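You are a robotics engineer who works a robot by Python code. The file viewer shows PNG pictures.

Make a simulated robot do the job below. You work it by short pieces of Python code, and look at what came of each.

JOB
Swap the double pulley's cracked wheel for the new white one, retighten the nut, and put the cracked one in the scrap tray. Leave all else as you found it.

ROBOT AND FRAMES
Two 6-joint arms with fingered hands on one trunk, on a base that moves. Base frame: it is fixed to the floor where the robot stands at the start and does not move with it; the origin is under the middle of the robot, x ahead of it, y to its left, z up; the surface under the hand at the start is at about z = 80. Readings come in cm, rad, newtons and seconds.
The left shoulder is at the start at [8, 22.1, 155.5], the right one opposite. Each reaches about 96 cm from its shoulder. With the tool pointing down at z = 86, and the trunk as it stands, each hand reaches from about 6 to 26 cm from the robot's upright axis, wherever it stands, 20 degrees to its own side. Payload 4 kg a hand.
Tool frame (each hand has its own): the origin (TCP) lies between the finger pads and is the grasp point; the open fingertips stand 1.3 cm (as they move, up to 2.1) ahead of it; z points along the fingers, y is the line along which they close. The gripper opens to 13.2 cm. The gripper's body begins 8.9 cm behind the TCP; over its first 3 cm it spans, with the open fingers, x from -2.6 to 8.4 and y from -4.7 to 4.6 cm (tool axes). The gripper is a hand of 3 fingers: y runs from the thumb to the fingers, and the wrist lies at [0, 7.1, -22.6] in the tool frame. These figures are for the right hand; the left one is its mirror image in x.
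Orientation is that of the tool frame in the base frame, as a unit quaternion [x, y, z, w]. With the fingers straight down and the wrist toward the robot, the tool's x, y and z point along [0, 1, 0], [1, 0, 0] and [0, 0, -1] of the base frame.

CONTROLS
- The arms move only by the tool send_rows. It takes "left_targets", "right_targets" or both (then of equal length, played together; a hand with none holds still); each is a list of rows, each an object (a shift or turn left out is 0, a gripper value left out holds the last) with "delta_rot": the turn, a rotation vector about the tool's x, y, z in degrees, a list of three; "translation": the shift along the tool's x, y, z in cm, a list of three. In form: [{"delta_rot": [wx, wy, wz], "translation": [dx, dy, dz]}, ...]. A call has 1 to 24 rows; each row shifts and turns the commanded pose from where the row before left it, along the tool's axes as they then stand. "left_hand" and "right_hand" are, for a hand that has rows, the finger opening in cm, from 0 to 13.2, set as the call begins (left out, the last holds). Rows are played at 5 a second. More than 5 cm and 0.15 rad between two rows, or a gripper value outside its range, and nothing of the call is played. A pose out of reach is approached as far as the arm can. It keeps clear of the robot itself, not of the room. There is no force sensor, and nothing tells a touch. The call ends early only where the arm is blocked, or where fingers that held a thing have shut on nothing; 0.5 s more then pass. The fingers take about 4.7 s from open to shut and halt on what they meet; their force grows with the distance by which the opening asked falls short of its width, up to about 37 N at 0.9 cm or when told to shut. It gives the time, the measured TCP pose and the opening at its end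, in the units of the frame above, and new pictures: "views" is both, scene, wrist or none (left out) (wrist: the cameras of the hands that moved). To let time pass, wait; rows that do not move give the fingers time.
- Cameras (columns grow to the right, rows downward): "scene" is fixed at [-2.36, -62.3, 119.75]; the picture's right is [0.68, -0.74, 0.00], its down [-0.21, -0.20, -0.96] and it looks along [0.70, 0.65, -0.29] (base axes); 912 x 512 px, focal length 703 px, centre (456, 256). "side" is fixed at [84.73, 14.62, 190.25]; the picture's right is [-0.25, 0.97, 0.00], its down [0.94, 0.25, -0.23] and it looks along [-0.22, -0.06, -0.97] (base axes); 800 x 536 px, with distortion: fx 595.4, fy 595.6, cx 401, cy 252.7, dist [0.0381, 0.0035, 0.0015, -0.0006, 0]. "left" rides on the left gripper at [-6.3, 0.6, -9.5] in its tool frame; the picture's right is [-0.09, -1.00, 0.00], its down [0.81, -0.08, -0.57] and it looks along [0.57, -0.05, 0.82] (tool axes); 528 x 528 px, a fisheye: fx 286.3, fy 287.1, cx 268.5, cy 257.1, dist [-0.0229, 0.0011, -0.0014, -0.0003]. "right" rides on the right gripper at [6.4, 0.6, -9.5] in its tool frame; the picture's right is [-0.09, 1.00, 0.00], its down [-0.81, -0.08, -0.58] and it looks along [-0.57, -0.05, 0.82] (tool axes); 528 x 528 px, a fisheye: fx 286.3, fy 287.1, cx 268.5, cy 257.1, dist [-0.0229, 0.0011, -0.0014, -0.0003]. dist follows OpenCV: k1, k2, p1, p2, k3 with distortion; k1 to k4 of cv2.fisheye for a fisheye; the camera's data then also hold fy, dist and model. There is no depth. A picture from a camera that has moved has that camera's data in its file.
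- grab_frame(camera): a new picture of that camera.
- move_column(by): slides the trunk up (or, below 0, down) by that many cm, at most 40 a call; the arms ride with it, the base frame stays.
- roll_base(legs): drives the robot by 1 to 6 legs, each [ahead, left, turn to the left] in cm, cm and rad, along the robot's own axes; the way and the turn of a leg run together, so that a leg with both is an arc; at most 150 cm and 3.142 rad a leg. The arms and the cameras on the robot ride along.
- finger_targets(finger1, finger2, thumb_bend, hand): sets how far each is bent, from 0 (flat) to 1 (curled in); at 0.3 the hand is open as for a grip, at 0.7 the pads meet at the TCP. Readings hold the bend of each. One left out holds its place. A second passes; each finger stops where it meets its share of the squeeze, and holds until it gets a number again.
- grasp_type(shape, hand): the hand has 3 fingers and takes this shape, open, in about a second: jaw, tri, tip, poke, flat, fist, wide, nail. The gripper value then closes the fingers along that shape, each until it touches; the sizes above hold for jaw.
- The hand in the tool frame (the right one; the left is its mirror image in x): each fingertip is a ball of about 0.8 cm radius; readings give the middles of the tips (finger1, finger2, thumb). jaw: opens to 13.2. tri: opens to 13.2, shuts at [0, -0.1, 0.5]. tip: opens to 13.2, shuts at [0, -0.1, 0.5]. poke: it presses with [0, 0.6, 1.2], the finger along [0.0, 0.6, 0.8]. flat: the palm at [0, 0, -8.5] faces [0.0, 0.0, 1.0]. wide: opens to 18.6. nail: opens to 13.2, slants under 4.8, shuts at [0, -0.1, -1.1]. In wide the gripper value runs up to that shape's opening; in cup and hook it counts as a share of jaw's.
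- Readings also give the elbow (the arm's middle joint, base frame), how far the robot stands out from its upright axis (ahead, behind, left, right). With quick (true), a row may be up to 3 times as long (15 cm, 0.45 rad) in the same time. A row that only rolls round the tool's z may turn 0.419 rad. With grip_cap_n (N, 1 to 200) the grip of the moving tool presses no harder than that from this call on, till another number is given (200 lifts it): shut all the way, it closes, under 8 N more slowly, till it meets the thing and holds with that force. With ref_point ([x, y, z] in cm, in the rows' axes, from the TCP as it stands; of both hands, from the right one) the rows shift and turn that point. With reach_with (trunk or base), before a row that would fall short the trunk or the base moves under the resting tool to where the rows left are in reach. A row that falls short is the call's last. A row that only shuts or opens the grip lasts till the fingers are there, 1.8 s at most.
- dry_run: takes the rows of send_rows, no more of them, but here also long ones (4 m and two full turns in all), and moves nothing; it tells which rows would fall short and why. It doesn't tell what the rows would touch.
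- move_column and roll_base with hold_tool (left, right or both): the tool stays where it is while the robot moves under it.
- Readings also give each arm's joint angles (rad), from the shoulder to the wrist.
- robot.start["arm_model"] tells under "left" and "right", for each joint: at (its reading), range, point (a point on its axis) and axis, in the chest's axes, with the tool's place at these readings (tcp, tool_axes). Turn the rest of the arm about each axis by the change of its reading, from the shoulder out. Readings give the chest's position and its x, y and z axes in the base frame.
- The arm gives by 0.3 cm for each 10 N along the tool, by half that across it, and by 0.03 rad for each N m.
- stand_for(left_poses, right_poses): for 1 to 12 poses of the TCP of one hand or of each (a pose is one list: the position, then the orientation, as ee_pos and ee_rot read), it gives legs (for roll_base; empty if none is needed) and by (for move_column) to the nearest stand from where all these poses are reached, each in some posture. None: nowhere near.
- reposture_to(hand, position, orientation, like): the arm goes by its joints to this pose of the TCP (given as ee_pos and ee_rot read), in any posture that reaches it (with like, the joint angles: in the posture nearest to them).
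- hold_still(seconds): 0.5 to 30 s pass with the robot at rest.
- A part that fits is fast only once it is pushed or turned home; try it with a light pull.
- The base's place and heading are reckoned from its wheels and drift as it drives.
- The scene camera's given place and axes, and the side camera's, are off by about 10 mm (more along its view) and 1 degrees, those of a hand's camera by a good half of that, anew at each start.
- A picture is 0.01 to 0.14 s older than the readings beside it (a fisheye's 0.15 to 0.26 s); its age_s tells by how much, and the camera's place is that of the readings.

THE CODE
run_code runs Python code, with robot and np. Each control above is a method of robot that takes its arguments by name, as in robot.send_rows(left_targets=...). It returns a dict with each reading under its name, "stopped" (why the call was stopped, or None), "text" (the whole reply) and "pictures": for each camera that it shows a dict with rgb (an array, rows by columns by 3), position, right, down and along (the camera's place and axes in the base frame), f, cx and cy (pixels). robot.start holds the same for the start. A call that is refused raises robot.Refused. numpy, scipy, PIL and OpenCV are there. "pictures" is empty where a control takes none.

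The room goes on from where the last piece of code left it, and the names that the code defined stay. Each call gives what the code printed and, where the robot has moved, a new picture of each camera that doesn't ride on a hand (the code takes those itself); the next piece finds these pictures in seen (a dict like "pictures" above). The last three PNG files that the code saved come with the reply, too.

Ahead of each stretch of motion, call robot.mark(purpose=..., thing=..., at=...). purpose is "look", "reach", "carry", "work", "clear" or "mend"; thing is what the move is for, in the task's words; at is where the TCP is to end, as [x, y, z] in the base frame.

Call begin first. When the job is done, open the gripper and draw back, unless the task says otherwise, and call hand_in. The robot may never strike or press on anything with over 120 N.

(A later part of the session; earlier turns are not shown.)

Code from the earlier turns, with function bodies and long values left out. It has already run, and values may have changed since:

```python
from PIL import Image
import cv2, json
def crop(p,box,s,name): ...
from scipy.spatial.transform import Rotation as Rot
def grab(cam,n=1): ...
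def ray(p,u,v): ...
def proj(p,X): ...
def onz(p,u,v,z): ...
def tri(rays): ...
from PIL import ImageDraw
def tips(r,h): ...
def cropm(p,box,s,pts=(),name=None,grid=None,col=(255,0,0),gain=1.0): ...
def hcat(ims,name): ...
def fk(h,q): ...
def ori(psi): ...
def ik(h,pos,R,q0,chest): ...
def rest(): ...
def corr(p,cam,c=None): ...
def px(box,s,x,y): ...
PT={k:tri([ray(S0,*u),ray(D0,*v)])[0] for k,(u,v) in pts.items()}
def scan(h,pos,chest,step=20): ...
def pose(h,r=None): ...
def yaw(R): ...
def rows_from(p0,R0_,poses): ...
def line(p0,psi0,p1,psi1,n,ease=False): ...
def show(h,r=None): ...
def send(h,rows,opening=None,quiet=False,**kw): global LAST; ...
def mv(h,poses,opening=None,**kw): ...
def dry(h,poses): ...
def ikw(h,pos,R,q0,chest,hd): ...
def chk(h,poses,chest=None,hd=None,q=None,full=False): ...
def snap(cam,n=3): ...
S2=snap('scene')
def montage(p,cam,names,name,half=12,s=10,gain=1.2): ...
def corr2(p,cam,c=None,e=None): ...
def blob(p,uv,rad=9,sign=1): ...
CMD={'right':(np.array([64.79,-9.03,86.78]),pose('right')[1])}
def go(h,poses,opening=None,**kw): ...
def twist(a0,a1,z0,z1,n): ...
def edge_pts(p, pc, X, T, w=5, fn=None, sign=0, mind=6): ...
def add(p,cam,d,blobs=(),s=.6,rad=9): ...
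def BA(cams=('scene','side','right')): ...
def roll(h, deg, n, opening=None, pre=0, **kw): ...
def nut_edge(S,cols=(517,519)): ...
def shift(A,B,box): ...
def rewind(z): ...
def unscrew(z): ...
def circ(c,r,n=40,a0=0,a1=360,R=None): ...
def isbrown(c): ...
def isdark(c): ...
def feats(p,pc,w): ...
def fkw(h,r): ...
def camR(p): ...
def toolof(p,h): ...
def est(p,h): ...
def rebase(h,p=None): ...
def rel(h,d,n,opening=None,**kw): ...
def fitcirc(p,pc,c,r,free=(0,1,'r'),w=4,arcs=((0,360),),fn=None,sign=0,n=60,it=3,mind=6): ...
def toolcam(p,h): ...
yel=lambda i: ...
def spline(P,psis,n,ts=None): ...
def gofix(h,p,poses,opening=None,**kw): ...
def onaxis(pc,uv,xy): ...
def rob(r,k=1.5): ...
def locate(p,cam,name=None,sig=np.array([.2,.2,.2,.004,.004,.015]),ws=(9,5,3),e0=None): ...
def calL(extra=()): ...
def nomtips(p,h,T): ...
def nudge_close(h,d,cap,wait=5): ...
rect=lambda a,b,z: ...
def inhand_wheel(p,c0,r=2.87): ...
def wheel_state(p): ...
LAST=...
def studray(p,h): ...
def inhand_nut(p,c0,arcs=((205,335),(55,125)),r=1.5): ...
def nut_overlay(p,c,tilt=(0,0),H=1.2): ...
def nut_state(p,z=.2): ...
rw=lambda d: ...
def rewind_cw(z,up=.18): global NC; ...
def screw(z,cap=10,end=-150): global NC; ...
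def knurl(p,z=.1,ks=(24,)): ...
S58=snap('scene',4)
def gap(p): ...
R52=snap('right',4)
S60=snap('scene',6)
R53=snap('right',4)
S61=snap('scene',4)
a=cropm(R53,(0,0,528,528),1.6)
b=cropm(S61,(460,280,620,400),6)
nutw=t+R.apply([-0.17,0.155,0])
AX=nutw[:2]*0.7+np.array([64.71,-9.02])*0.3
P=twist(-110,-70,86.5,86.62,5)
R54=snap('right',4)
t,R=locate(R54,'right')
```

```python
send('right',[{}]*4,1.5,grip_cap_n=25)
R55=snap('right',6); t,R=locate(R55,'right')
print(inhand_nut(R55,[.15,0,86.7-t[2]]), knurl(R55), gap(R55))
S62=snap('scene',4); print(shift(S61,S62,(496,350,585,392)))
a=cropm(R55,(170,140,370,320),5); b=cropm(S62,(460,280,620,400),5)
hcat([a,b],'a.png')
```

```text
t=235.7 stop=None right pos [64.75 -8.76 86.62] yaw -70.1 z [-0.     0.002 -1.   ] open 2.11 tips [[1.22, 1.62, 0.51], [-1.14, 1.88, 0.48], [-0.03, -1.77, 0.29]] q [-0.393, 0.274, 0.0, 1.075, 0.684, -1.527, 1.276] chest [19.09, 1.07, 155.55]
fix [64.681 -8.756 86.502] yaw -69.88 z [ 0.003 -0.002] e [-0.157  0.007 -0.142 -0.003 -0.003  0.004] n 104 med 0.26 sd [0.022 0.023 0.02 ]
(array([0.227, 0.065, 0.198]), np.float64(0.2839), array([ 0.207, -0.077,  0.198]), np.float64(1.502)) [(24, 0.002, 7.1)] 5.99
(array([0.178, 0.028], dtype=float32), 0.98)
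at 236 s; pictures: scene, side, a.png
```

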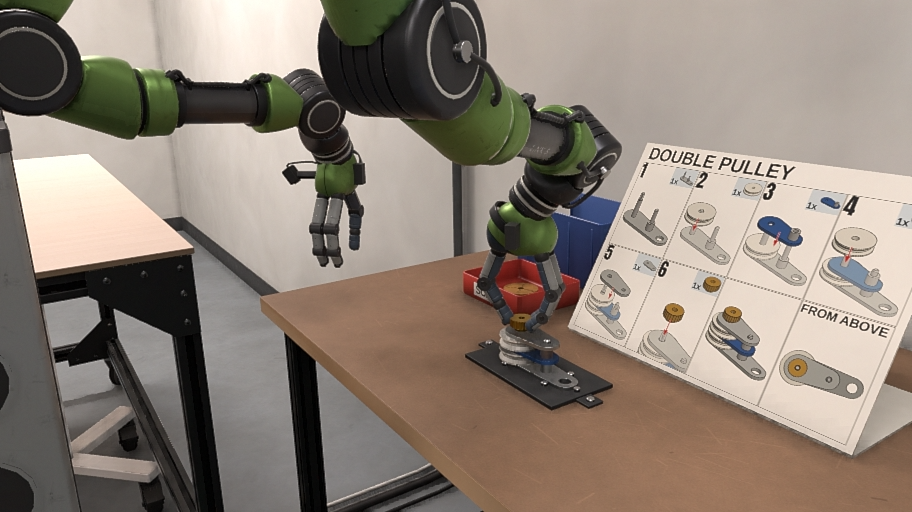

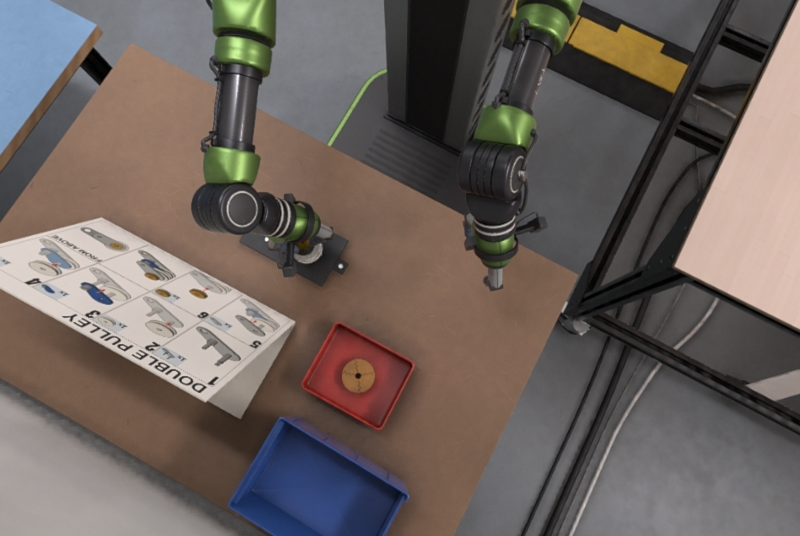

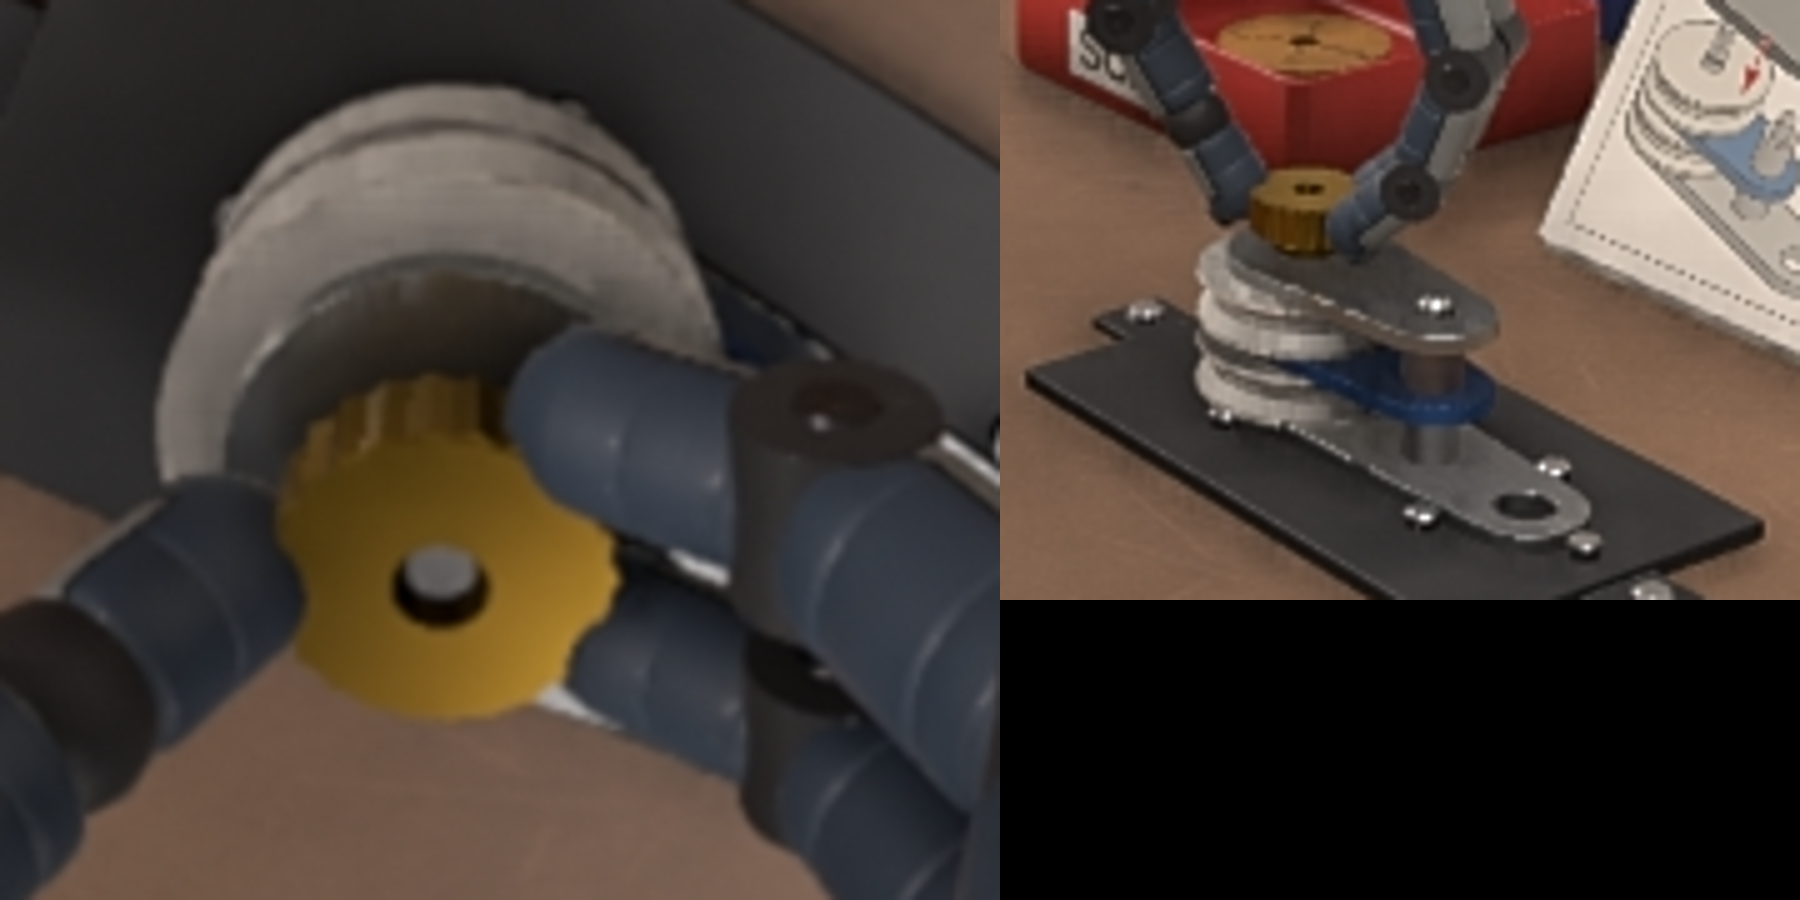

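```python
send('right',[{'delta_rot':[0,0,3.5]}]*2,ref_point=[-0.03,0.18,0])
R56=snap('right',6); t,R=locate(R56,'right')
print(inhand_nut(R56,[.15,0,86.7-t[2]]), gap(R56))
S63=snap('scene',6); print(shift(S62,S63,(496,350,585,392)), shift(S62,S63,(550,368,585,392)))
hcat([cropm(R55,(205,195,315,305),8),cropm(R56,(205,195,315,305),8)],'a.png')
hcat([cropm(S62,(490,300,590,400),9),cropm(S63,(490,300,590,400),9)],'b.png')
```

```text
t=236.6 stop=None right pos [64.78 -8.74 86.61] yaw -76.8 z [-0.002 -0.    -1.   ] open 2.15 tips [[1.23, 1.51, 0.47], [-1.14, 1.88, 0.48], [-0.03, -1.77, 0.29]] q [-0.393, 0.25, 0.0, 1.11, 0.7, -1.464, 1.372] chest [19.1, 1.05, 155.55]
fix [64.721 -8.751 86.514] yaw -76.23 z [ 0.001 -0.003] e [-0.073  0.001 -0.144 -0.003 -0.002  0.01 ] n 102 med 0.23 sd [0.022 0.024 0.02 ]
(array([ 0.231, -0.112,  0.186]), np.float64(0.4277), array([ 0.262, -0.091,  0.186]), np.float64(1.496)) 6.1
(array([-0.013,  0.024], dtype=float32), 0.99) (array([-0.103,  0.072], dtype=float32), 0.98)
at 237 s; pictures: scene, side, a.png, b.png
```

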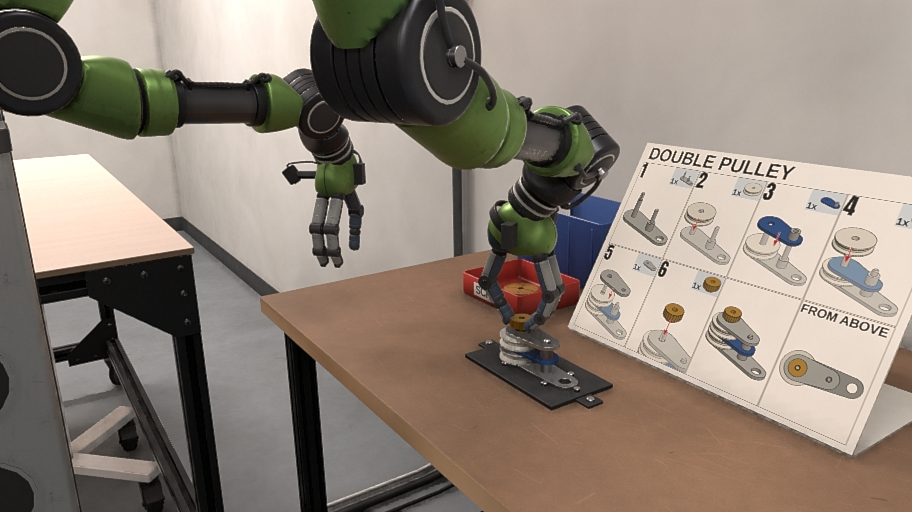

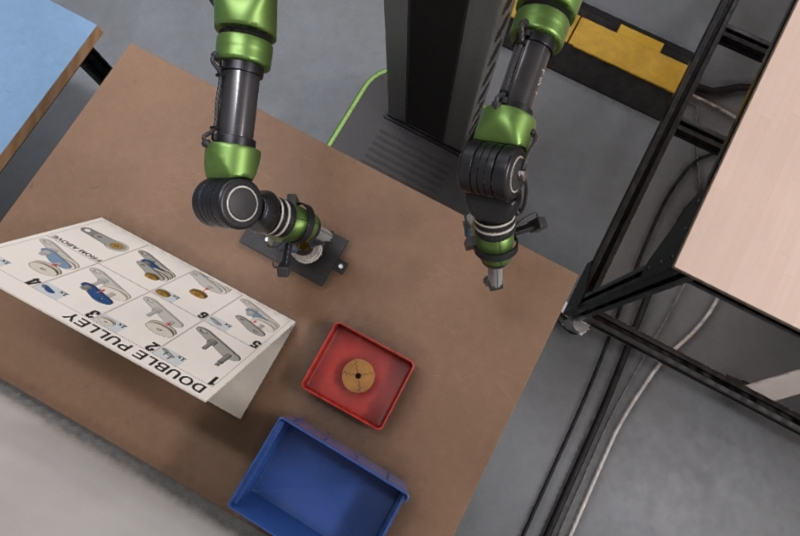

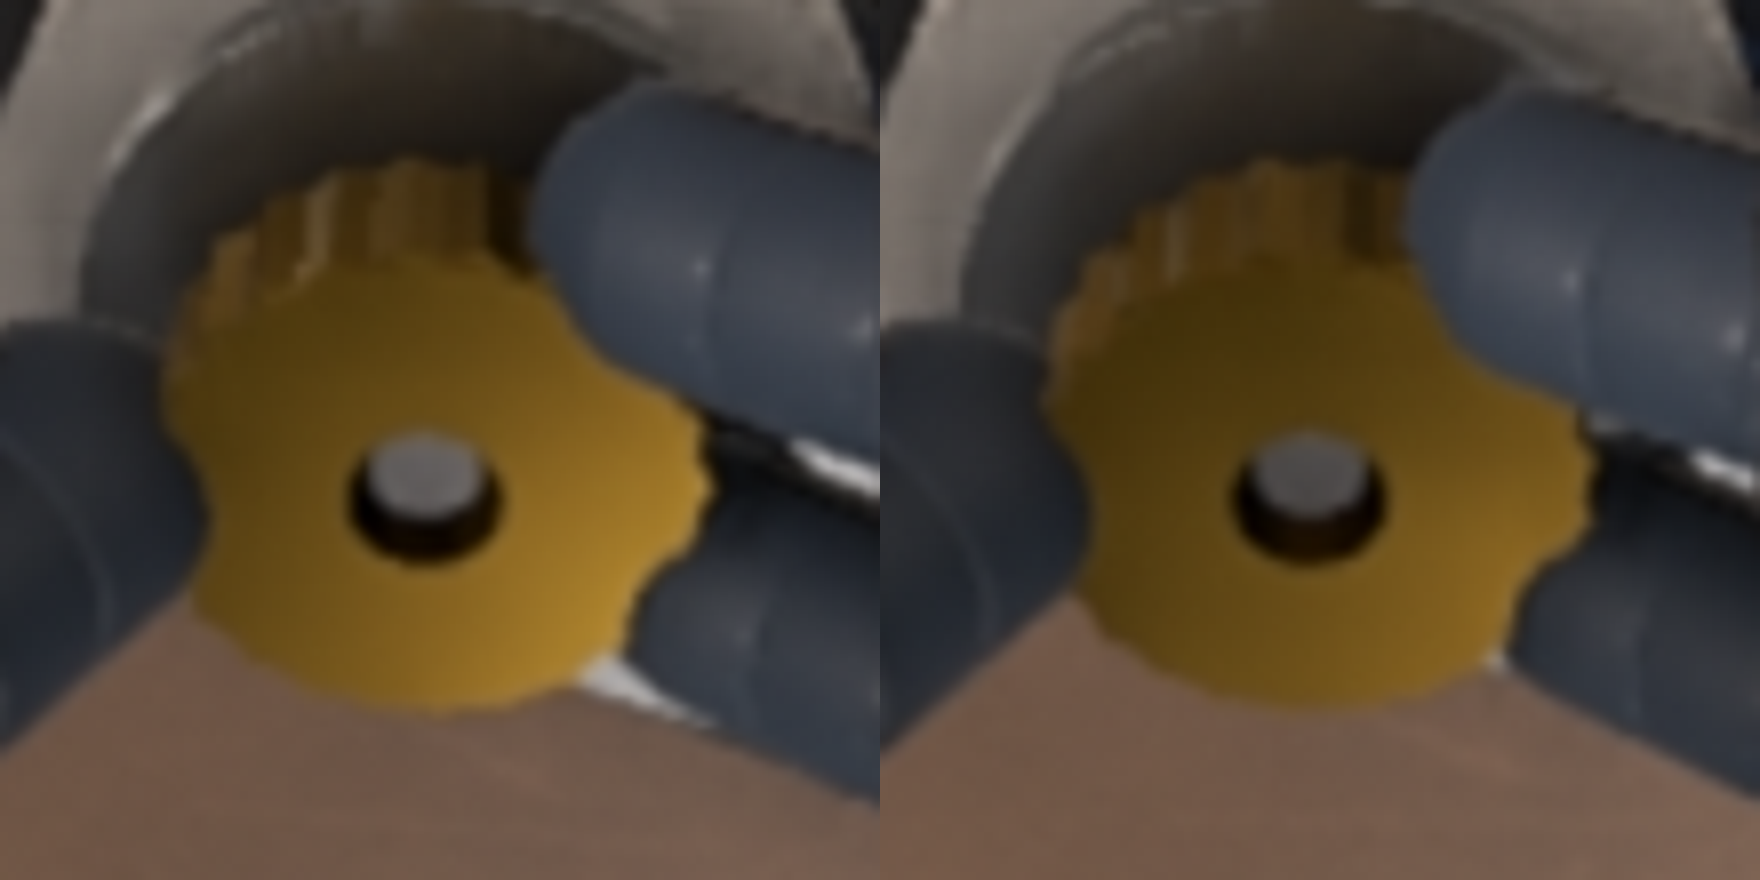

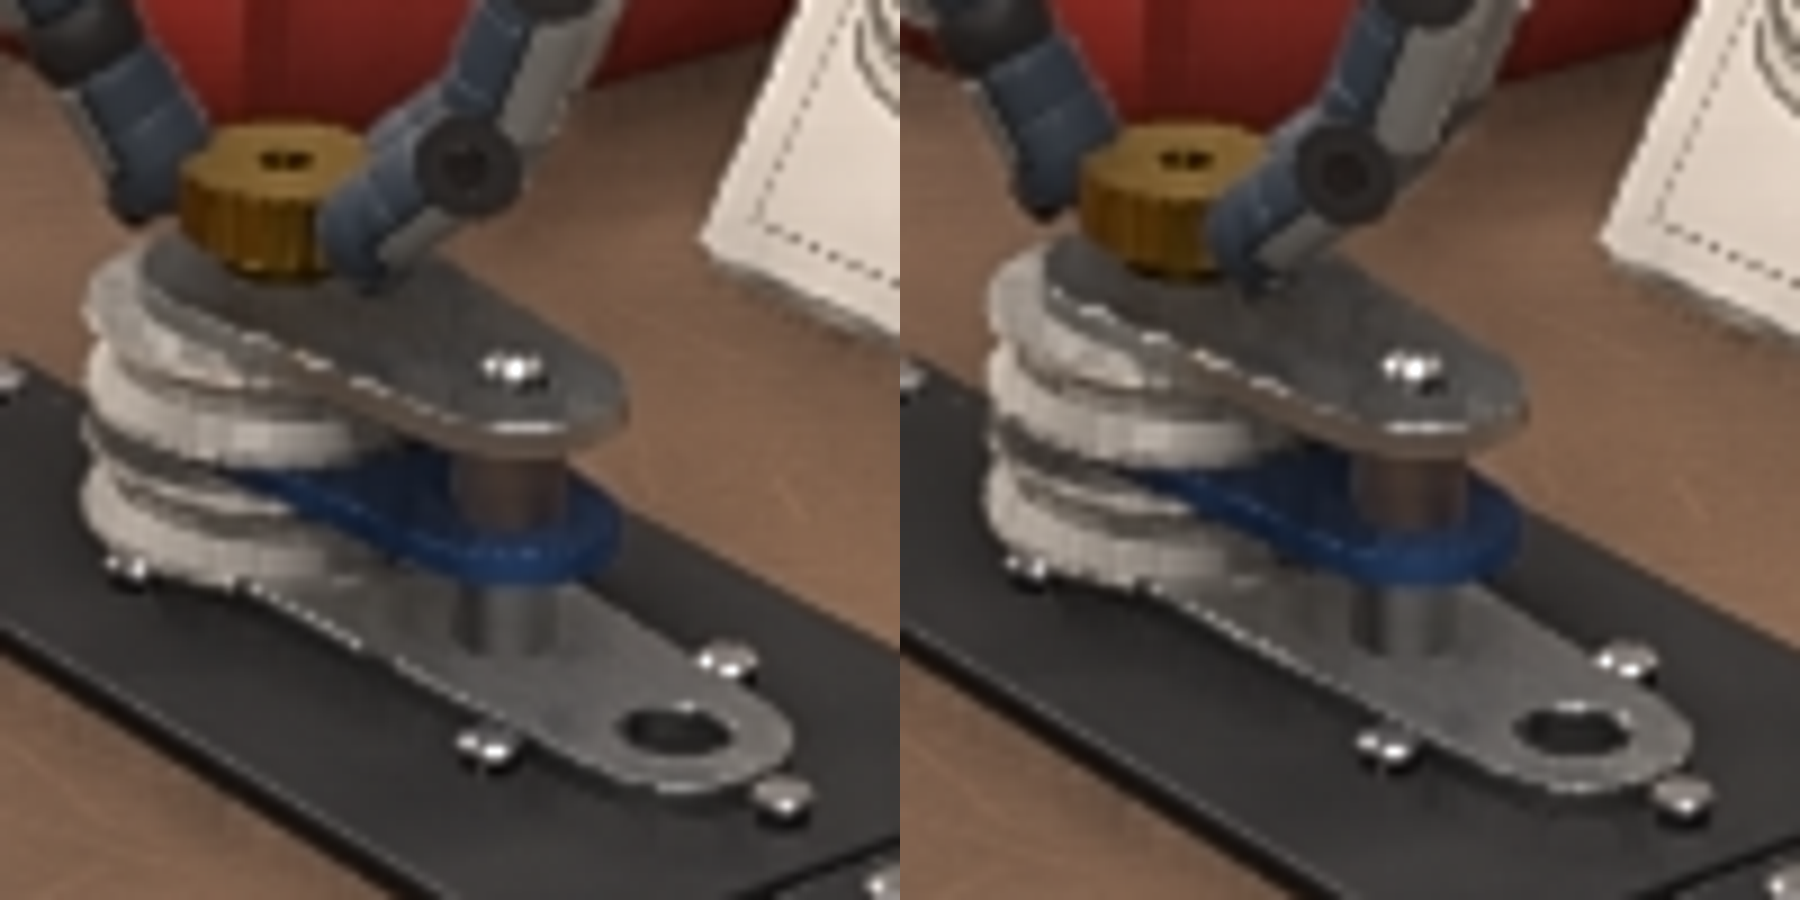

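```python
send('right',[{}]+[{'delta_rot':[0,0,3.5]}]*3,1.2,ref_point=[-0.03,0.2,0],grip_cap_n=37)
R57=snap('right',6); t,R=locate(R57,'right')
print(inhand_nut(R57,[.15,0,86.7-t[2]]), gap(R57))
S64=snap('scene',6); print(shift(S62,S64,(496,350,585,392)), shift(S62,S64,(550,368,585,392)))
hcat([cropm(R56,(205,195,315,305),8),cropm(R57,(205,195,315,305),8)],'a.png')
hcat([cropm(S63,(490,300,590,400),9),cropm(S64,(490,300,590,400),9)],'b.png')
```

```text
t=238.0 stop=None right pos [64.81 -8.76 86.63] yaw -87.4 z [ 0.    -0.004 -1.   ] open 2.17 tips [[1.17, 1.22, 0.38], [-1.22, 1.86, 0.51], [-0.03, -1.73, 0.28]] q [-0.393, 0.209, 0.0, 1.168, 0.71, -1.356, 1.522] chest [19.08, 1.1, 155.56]
fix [64.786 -8.735 86.535] yaw -87.01 z [-0.002 -0.007] e [ 0.024 -0.051 -0.023 -0.003  0.001  0.006] n 121 med 0.20 sd [0.021 0.025 0.019]
(array([0.101, 0.175, 0.165]), np.float64(0.7921), array([0.318, 0.238, 0.165]), np.float64(1.348)) 2.64
(array([-0.123,  0.262], dtype=float32), 0.91) (array([ 0.262, -0.048], dtype=float32), 0.93)
at 238 s; pictures: scene, side, a.png, b.png
```

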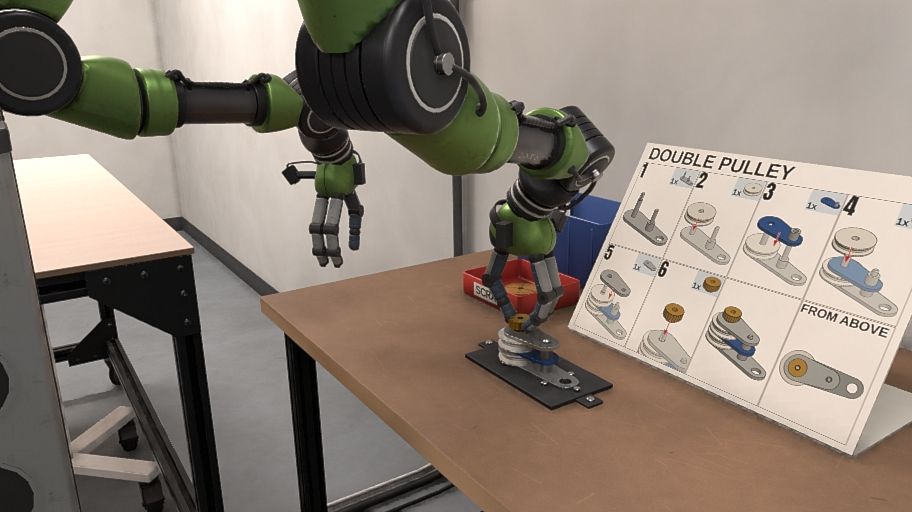

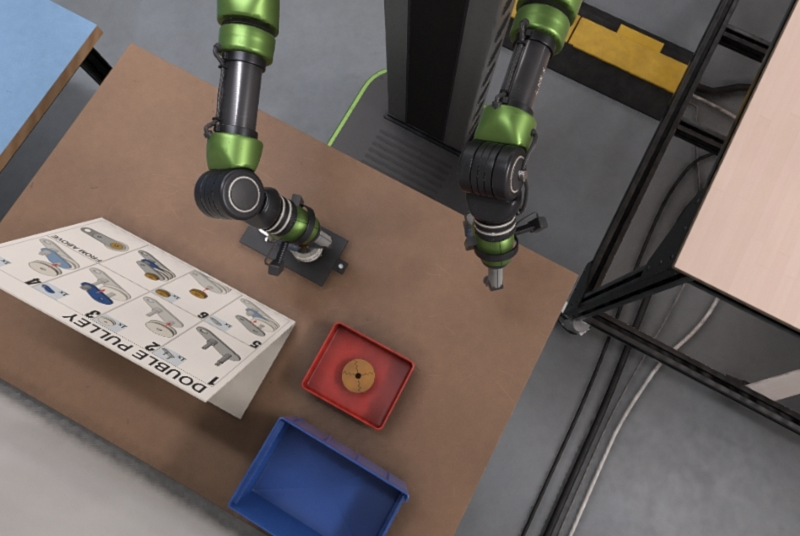

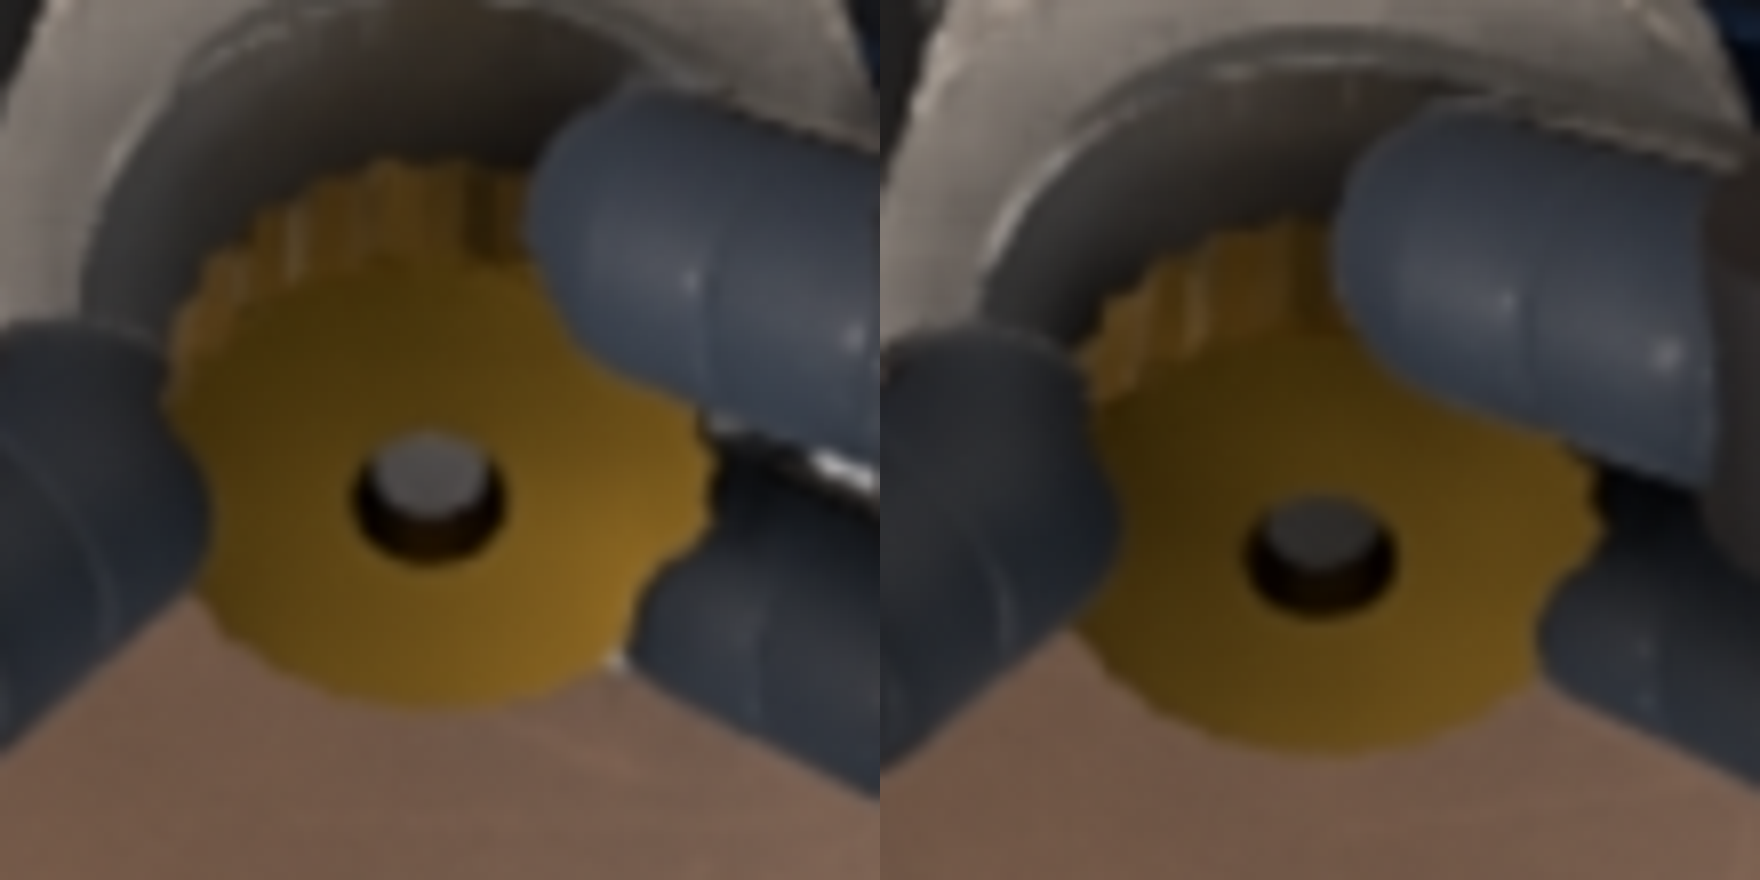

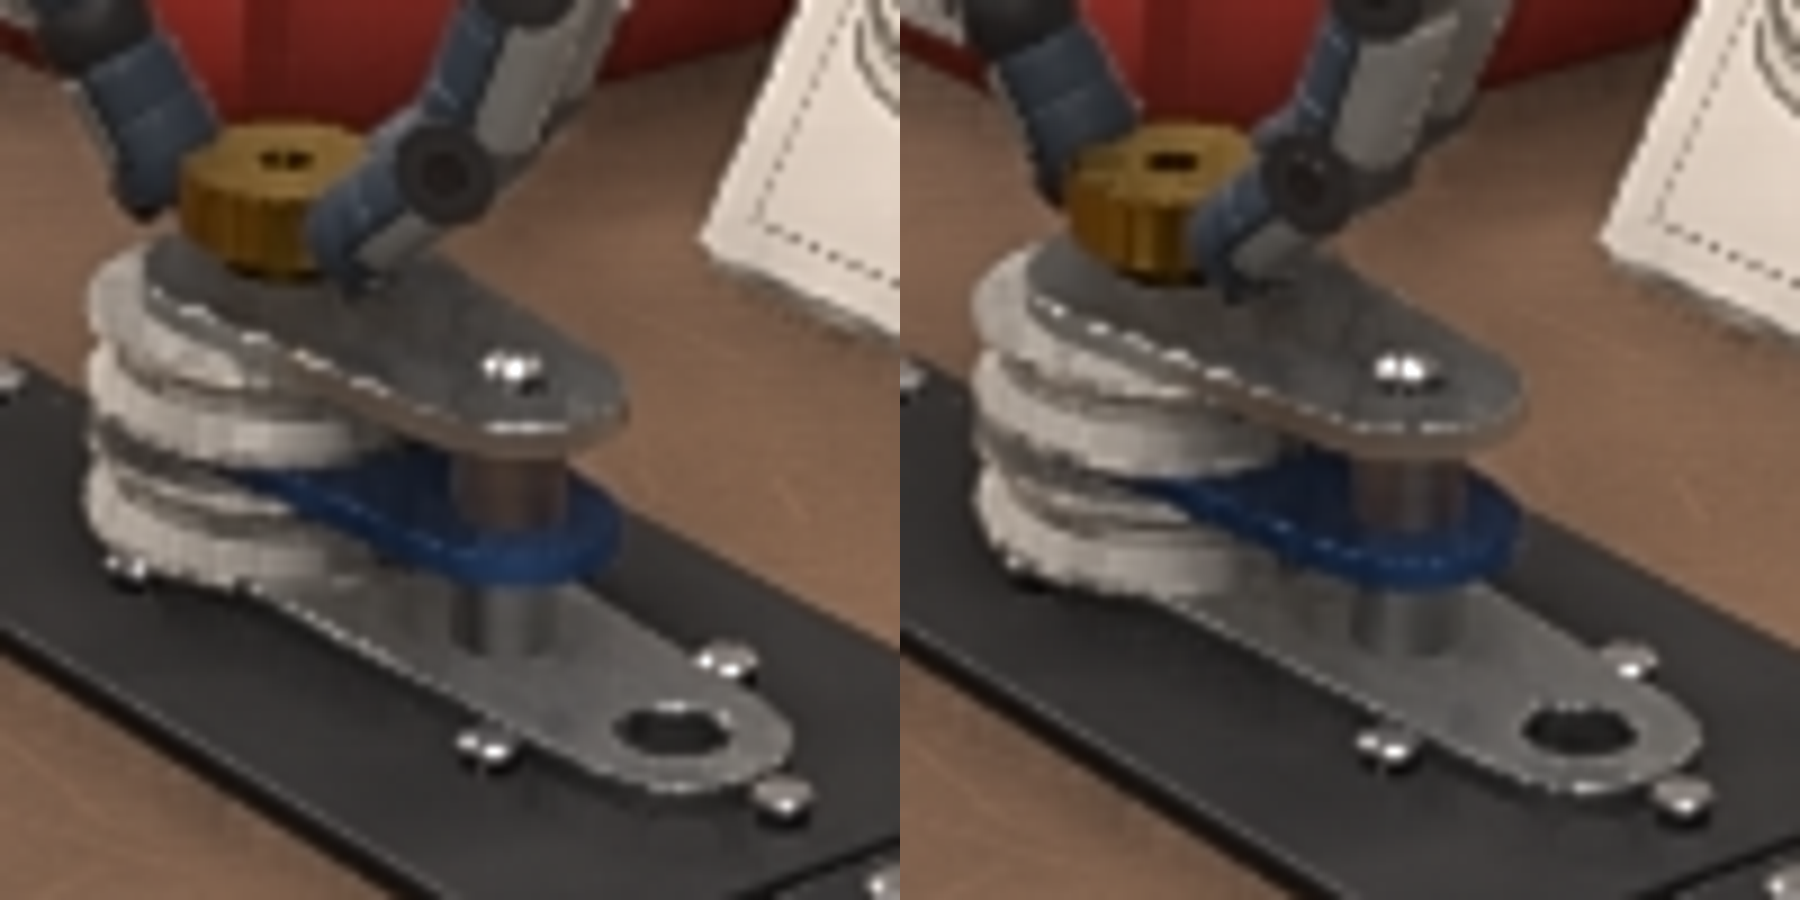

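```python
import re
for k in sorted([k for k in globals() if re.fullmatch(r'R\d+[a-z]?',k)],key=lambda s:int(re.findall(r'\d+',s)[0])):
    p=globals()[k]
    if isinstance(p,dict) and 'r' in p:
        r=p['r']; print(k,r['clock'],r['right_ee_pos'],round(yaw(Rot.from_quat(r['right_ee_rot'])),1),r['right_opening'],np.array(r['right_fingertips'])[:,1], None if 'e' not in p else round(p['e'][5],3))
```

```text
R0 0.0 [60.41, -32.12, 95.64] 0.0 13.19 [ 7.34  7.36 -7.5 ] 0.005
R1 8.2 [63.12, -12.05, 93.46] -94.9 6.43 [ 4.05  4.04 -4.12] 0.005
R2 11.1 [64.74, -9.01, 89.53] -150.0 4.43 [ 2.99  3.02 -3.17] 0.005
R3 13.6 [64.8, -9.04, 86.76] -150.0 2.13 [ 1.8   1.81 -1.96] 0.004
R4 16.5 [64.53, -8.92, 86.75] -69.8 2.14 [ 1.61  1.71 -1.86] -0.019
R5 20.1 [64.45, -9.13, 86.66] 54.3 2.01 [ 1.61  1.71 -1.88] -0.007
R6 23.6 [64.81, -9.04, 86.69] -179.8 2.0 [ 1.61  1.71 -1.88] -0.021
R7 24.4 [64.78, -9.01, 87.0] -176.8 1.98 [ 1.61  1.71 -1.88] -0.008
R8 29.6 [64.76, -9.12, 87.02] -149.7 4.06 [ 2.83  2.81 -2.96] 0.016
R9 35.7 [64.52, -9.03, 87.01] 15.3 2.09 [ 1.58  1.72 -1.86] -0.016
R10 40.2 [64.78, -9.1, 87.32] -177.6 2.07 [ 1.58  1.72 -1.91] -0.014
R11 46.2 [64.86, -8.92, 87.13] -149.7 4.0 [ 2.86  2.74 -2.87] 0.018
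R12 52.7 [64.51, -9.16, 87.11] 15.2 2.07 [ 1.49  1.68 -2.01] -0.041
R13 57.2 [64.58, -9.06, 87.25] -178.7 2.01 [ 1.49  1.83 -2.1 ] -0.013
R14 58.0 [64.81, -9.11, 87.6] -175.9 2.02 [ 1.49  1.83 -2.1 ] -0.003
R15 64.0 [64.74, -9.25, 87.13] -149.6 4.0 [ 2.67  2.81 -2.88] 0.022
R16 75.1 [64.75, -9.27, 87.24] -175.7 2.0 [ 1.54  1.58 -2.07] -0.003
R17 80.7 [64.99, -9.1, 87.27] -149.7 4.01 [ 2.75  2.81 -2.82] 0.021
R18 91.6 [64.82, -9.22, 87.45] -175.8 2.22 [ 1.71  1.71 -2.07] -0.008
R19 93.3 [64.82, -9.17, 89.13] -175.9 2.17 [ 1.71  1.73 -2.07] 0.006
R20 96.1 [53.28, -12.03, 81.66] 179.8 2.12 [ 1.71  1.73 -1.97] 0.004
R22 98.2 [53.41, -12.02, 81.22] 179.8 3.12 [ 1.85  1.97 -2.  ] 0.007
R23 101.2 [63.56, -12.97, 87.17] 172.0 4.94 [ 3.43  3.4  -3.42] 0.004
R24 102.3 [63.72, -12.98, 85.6] 171.6 4.94 [ 3.43  3.4  -3.42] 0.004
R25 103.7 [63.87, -13.02, 85.44] 171.6 3.04 [ 2.4   2.31 -2.26] 0.006
R26 104.7 [63.64, -13.12, 86.18] 171.6 3.01 [ 2.4   2.31 -2.26] 0.004
R27 105.8 [63.67, -13.04, 87.79] 171.6 3.01 [ 2.4   2.31 -2.26] 0.004
R28 110.9 [58.58, -35.09, 90.48] 146.2 2.99 [ 2.32  2.31 -2.26] None
R29 137.6 [58.49, -35.14, 90.49] 146.2 3.0 [ 2.24  2.31 -2.46] None
R30 142.1 [63.78, -12.87, 87.71] 170.2 3.0 [ 2.24  2.31 -2.46] 0.006
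R31 142.8 [63.75, -13.03, 87.38] 170.2 3.0 [ 2.24  2.31 -2.46] 0.004
R32 144.5 [63.66, -13.08, 86.23] 170.2 3.0 [ 2.24  2.31 -2.46] 0.005
R33 145.5 [63.62, -13.1, 85.57] 170.2 3.0 [ 2.17  2.31 -2.46] 0.005
R34 146.7 [63.58, -13.09, 85.54] 170.2 4.49 [ 3.2   3.14 -3.24] 0.004
R35 149.4 [53.37, -12.29, 83.78] -176.4 4.45 [ 3.2   3.14 -3.24] 0.001
R36 150.5 [53.27, -12.15, 81.73] -176.4 4.45 [ 3.2   3.14 -3.24] None
R37 152.1 [53.2, -11.97, 81.7] -176.4 1.99 [ 1.85  1.93 -1.84] None
R38 155.0 [64.8, -9.09, 88.62] -176.4 1.99 [ 1.85  1.93 -1.68] 0.006
R39 155.8 [65.17, -9.07, 88.04] -176.4 1.99 [ 1.85  1.93 -1.68] 0.005
R40 156.9 [64.96, -9.08, 87.69] -176.4 2.01 [ 1.85  1.93 -1.68] 0.004
R41 157.7 [65.07, -9.21, 87.12] -176.4 2.02 [ 1.85  1.87 -1.68] 0.005
R42 162.2 [64.39, -9.0, 87.05] 17.4 1.98 [ 1.85  1.87 -1.68] 0.02
R43 166.8 [64.87, -8.87, 86.94] -149.7 1.97 [ 1.85  1.87 -1.77] 0.019
R44 178.8 [64.55, -9.21, 87.11] 16.8 2.18 [ 1.73  1.75 -1.9 ] 0.025
R45 183.3 [64.8, -8.92, 86.99] -150.2 2.25 [ 1.73  1.71 -2.02] 0.029
R46 195.4 [64.55, -8.96, 87.07] 16.8 2.21 [ 1.63  1.79 -2.07] 0.015
R47 200.5 [64.62, -9.06, 87.02] -150.1 2.32 [ 1.63  1.79 -2.07] 0.007
R48 212.5 [64.44, -9.15, 86.93] 16.8 2.2 [ 1.64  1.73 -2.  ] 0.021
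R49 217.0 [64.77, -8.97, 86.98] -150.1 2.22 [ 1.64  1.77 -2.  ] 0.023
R50 221.8 [64.5, -9.15, 86.79] 49.9 4.0 [ 2.71  2.76 -2.88] 0.002
R51 223.5 [64.74, -9.1, 86.8] 49.9 2.0 [ 1.83  1.68 -1.82] 0.001
R52 232.0 [64.9, -8.81, 86.61] -110.1 3.92 [ 3.04  2.79 -2.87] 0.004
R53 232.0 [64.9, -8.81, 86.61] -110.1 3.92 [ 3.04  2.79 -2.87] 0.003
R54 234.2 [64.76, -8.78, 86.64] -70.1 3.74 [ 2.7   2.67 -2.87] 0.004
R55 235.7 [64.75, -8.76, 86.62] -70.1 2.11 [ 1.62  1.88 -1.77] 0.004
R56 236.6 [64.78, -8.74, 86.61] -76.8 2.15 [ 1.51  1.88 -1.77] 0.01
R57 238.0 [64.81, -8.76, 86.63] -87.4 2.17 [ 1.22  1.86 -1.73] 0.006
at 238 s; pictures: none, as the robot has not moved
```

```python
def strip(p,c0):
    t,R=est(p,'right'); Z=86.7-t[2]; pc=toolcam(p,'right')
    c=np.array([c0[0],c0[1],Z])
    o=fitcirc(p,pc,c,1.49,free=(0,1),arcs=((205,335),(55,125)),w=6,n=120,fn=lambda i:i[...,1]*1.0-i[...,2]*.8); c=o[0]
    h=fitcirc(p,pc,c,.42,free=(0,1),arcs=((160,380),),w=2.5)
    wa=np.radians(np.arange(0,360,.25)); d=R.inv().apply(np.c_[np.cos(wa),np.sin(wa),0*wa]); rr=np.linspace(1.2,2.1,70)
    X=np.stack([c[0]+rr[:,None]*d[None,:,1],c[1]+rr[:,None]*d[None,:,0],np.full((len(rr),len(wa)),Z)],-1)
    U=proj(pc,X.reshape(-1,3)).reshape(len(rr),len(wa),2).astype(np.float32)
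    g=cv2.remap(p['rgb'].astype(np.float32),U[...,0],U[...,1],cv2.INTER_CUBIC)
    return g,c,h[0]
rows=[];G={}
for k in ['R2','R3','R53','R54','R55','R56','R57']:
    p=globals()[k]; t,R=est(p,'right'); n=R.inv().apply(np.array([64.68,-8.95,86.7])-t); c0=[n[1],n[0]] if k!='R57' else [.32,-.4]
    g,c,h=strip(p,c0); G[k]=g; print(k,c0,c,h)
    rows.append(cv2.resize(np.clip(g*1.7,0,255),(1440,140))); rows.append(np.zeros((3,1440,3)))
im=Image.fromarray(np.vstack(rows).astype(np.uint8)); d=ImageDraw.Draw(im)
for a in range(0,1440,60):
    for j in range(7): d.line([a,j*143,a,j*143+20],fill=(255,255,255))
im.save('a.png')
```

```text
R2 [np.float64(0.07762885948251806), np.float64(0.050011635878164346)] [ 0.147  0.033 -2.631] [ 0.164  0.026 -2.631]
R3 [np.float64(-0.06384539369749925), np.float64(0.0005156400361460531)] [-0.008 -0.024  0.097] [ 0.002 -0.044  0.097]
R53 [np.float64(0.18989948708014953), np.float64(-0.1319890768364435)] [ 0.148 -0.118  0.274] [ 0.16  -0.2    0.274]
R54 [np.float64(0.18328739533283328), np.float64(0.01980719942466787)] [ 0.15  -0.011  0.124] [ 0.148 -0.039  0.124]
R55 [np.float64(0.18192564327493524), np.float64(-0.06724827585066816)] [ 0.205 -0.087  0.198] [ 0.209 -0.114  0.198]
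R56 [np.float64(0.1843806334725665), np.float64(-0.08750786795262364)] [ 0.261 -0.097  0.186] [ 0.229 -0.127  0.186]
R57 [0.32, -0.4] [ 0.274 -0.469  0.165] [ 0.247 -0.525  0.165]
at 238 s; pictures: a.png
```

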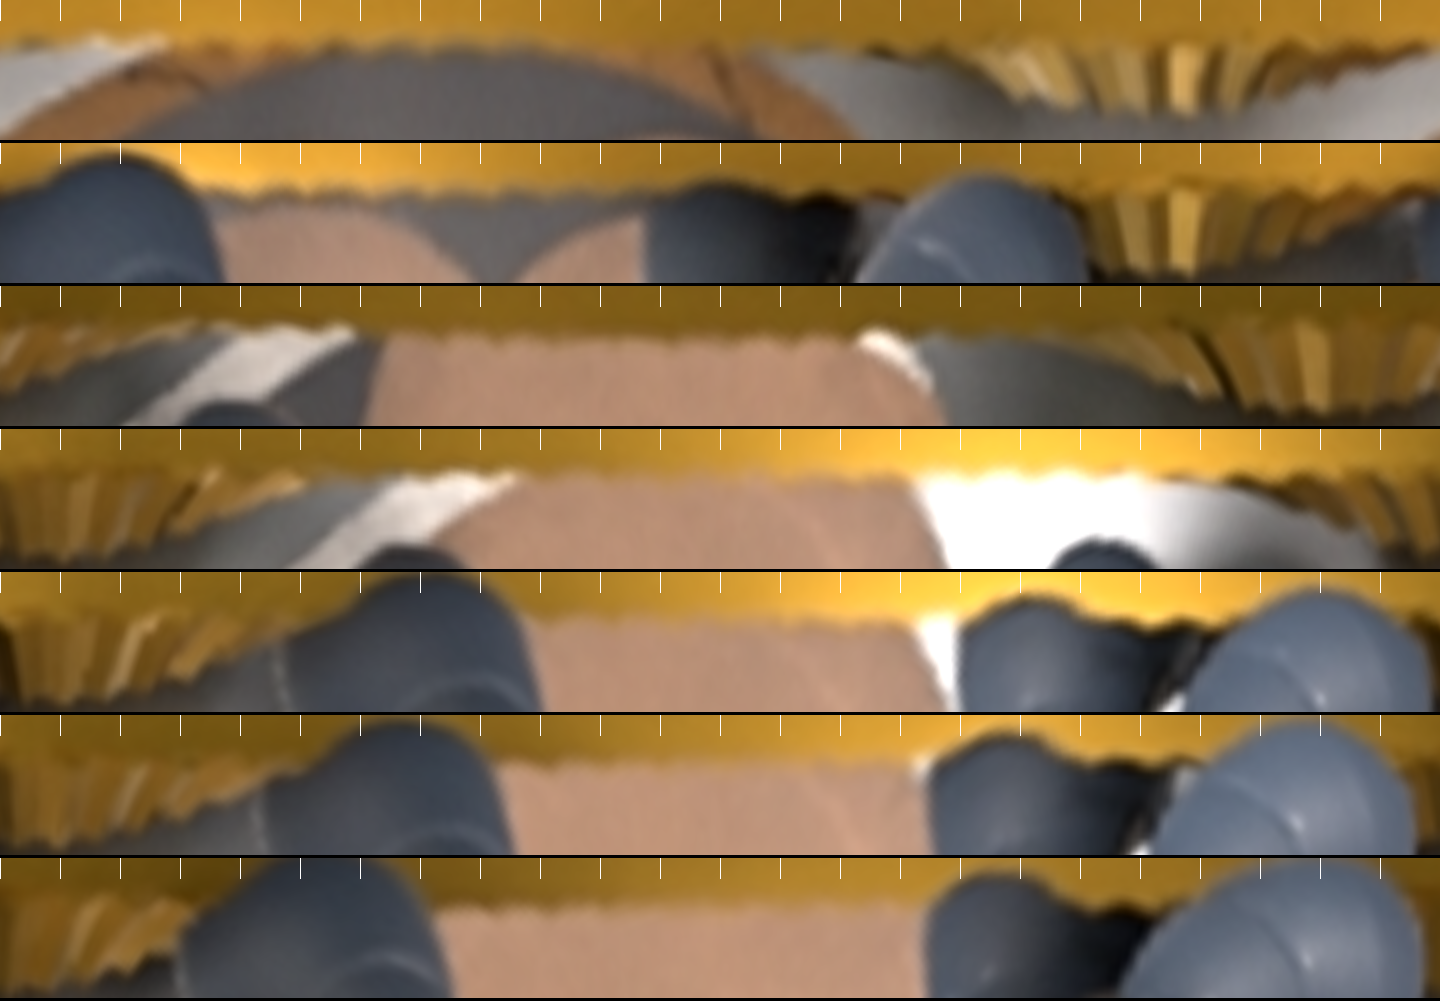

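```python
t,R=est(R57,'right')
Pts=[t+[0,0,.6],t+[0,0,2.0],t+[-.2,-.2,4.0],np.array([63.6,-10.5,92.8]),np.array([62.0,-13.6,94.8]),np.array([60.3,-17.3,96.2]),np.array([58.7,-21.0,97.1]),np.array([57.5,-23.8,97.6]),np.array([57.0,-25.0,97.8])]
ys=[-87,-87,-88,-90,-93,-96,-98,-99.5,-100]
P=[(p,ori(a)) for p,a in zip(Pts,ys)]
chk('right',P)
rows=rows_from(t,R,P)
print(robot.dry_run(right_targets=rows)['text'][:600])
```

```text
[0.64, 0.6, 0.56, 0.5, 0.43, 0.37, 0.3, 0.26, 0.23] [ 0.024 -0.055  0.     1.804  0.711 -1.772  1.614]
every row is in reach
right fingertips at the last pose, as now bent (base frame): [[57.8, -26.5, 97.5], [55.3, -26.7, 97.2], [57.1, -23.4, 97.6]]
at 238 s; pictures: scene, side
```

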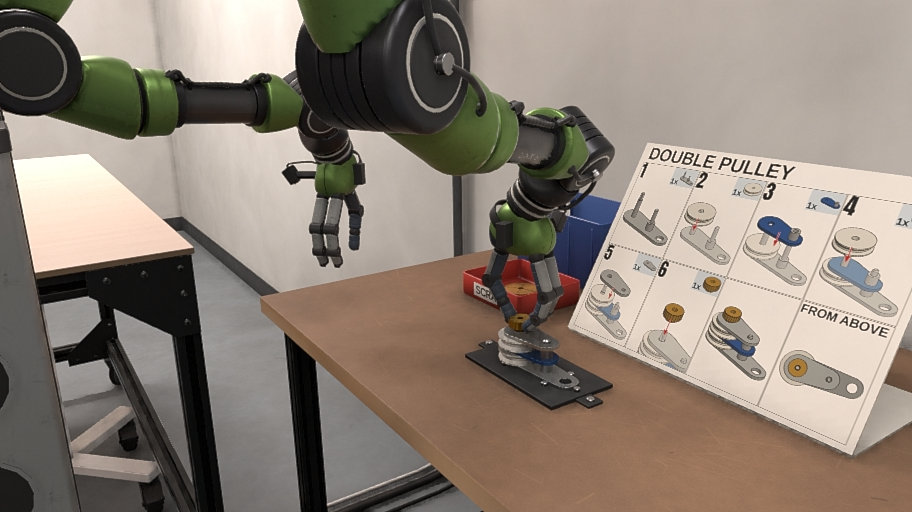

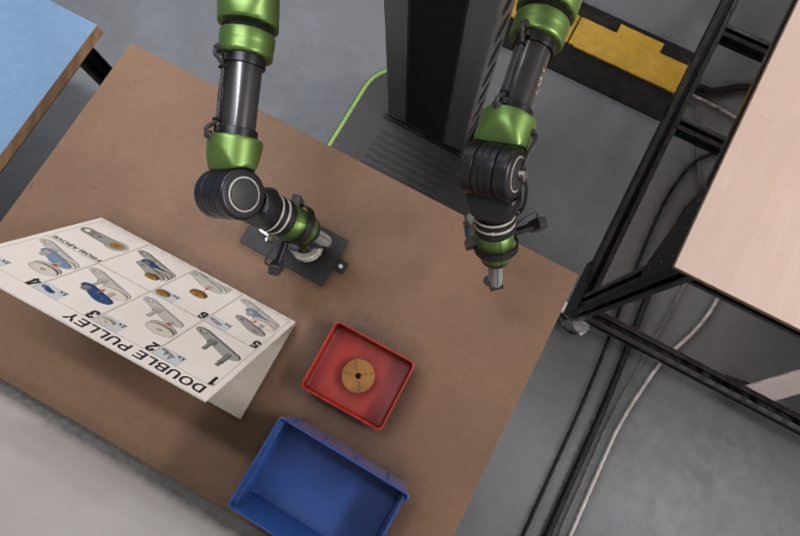

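```python
robot.mark(purpose='clear',thing='nut',at=[57.0,-25.0,97.8])
send('right',[{}]*5+rows,7.0)
S65=snap('scene',8); D65=snap('side',8); R58=snap('right',4)
print(shift(S2,S65,(496,336,585,392)))
hcat([cropm(S2,(490,300,590,400),9),cropm(S65,(490,300,590,400),9)],'a.png')
D0=robot.start['pictures']['side']
hcat([cropm(D0,(130,130,580,536),2),cropm(D65,(130,130,580,536),2)],'b.png')
```

```text
t=242.6 stop=None right pos [ 56.85 -25.16  97.78] yaw -100.8 z [ 0.001  0.014 -1.   ] open 7.0 tips [[1.18, 4.29, 0.56], [-1.12, 4.3, 0.55], [-0.01, -4.45, 0.35]] q [0.042, -0.065, 0.0, 1.815, 0.726, -1.772, 1.613] chest [19.02, 1.01, 155.56]
(array([-0.007,  0.228], dtype=float32), 0.76)
at 243 s; pictures: scene, side, a.png, b.png
```

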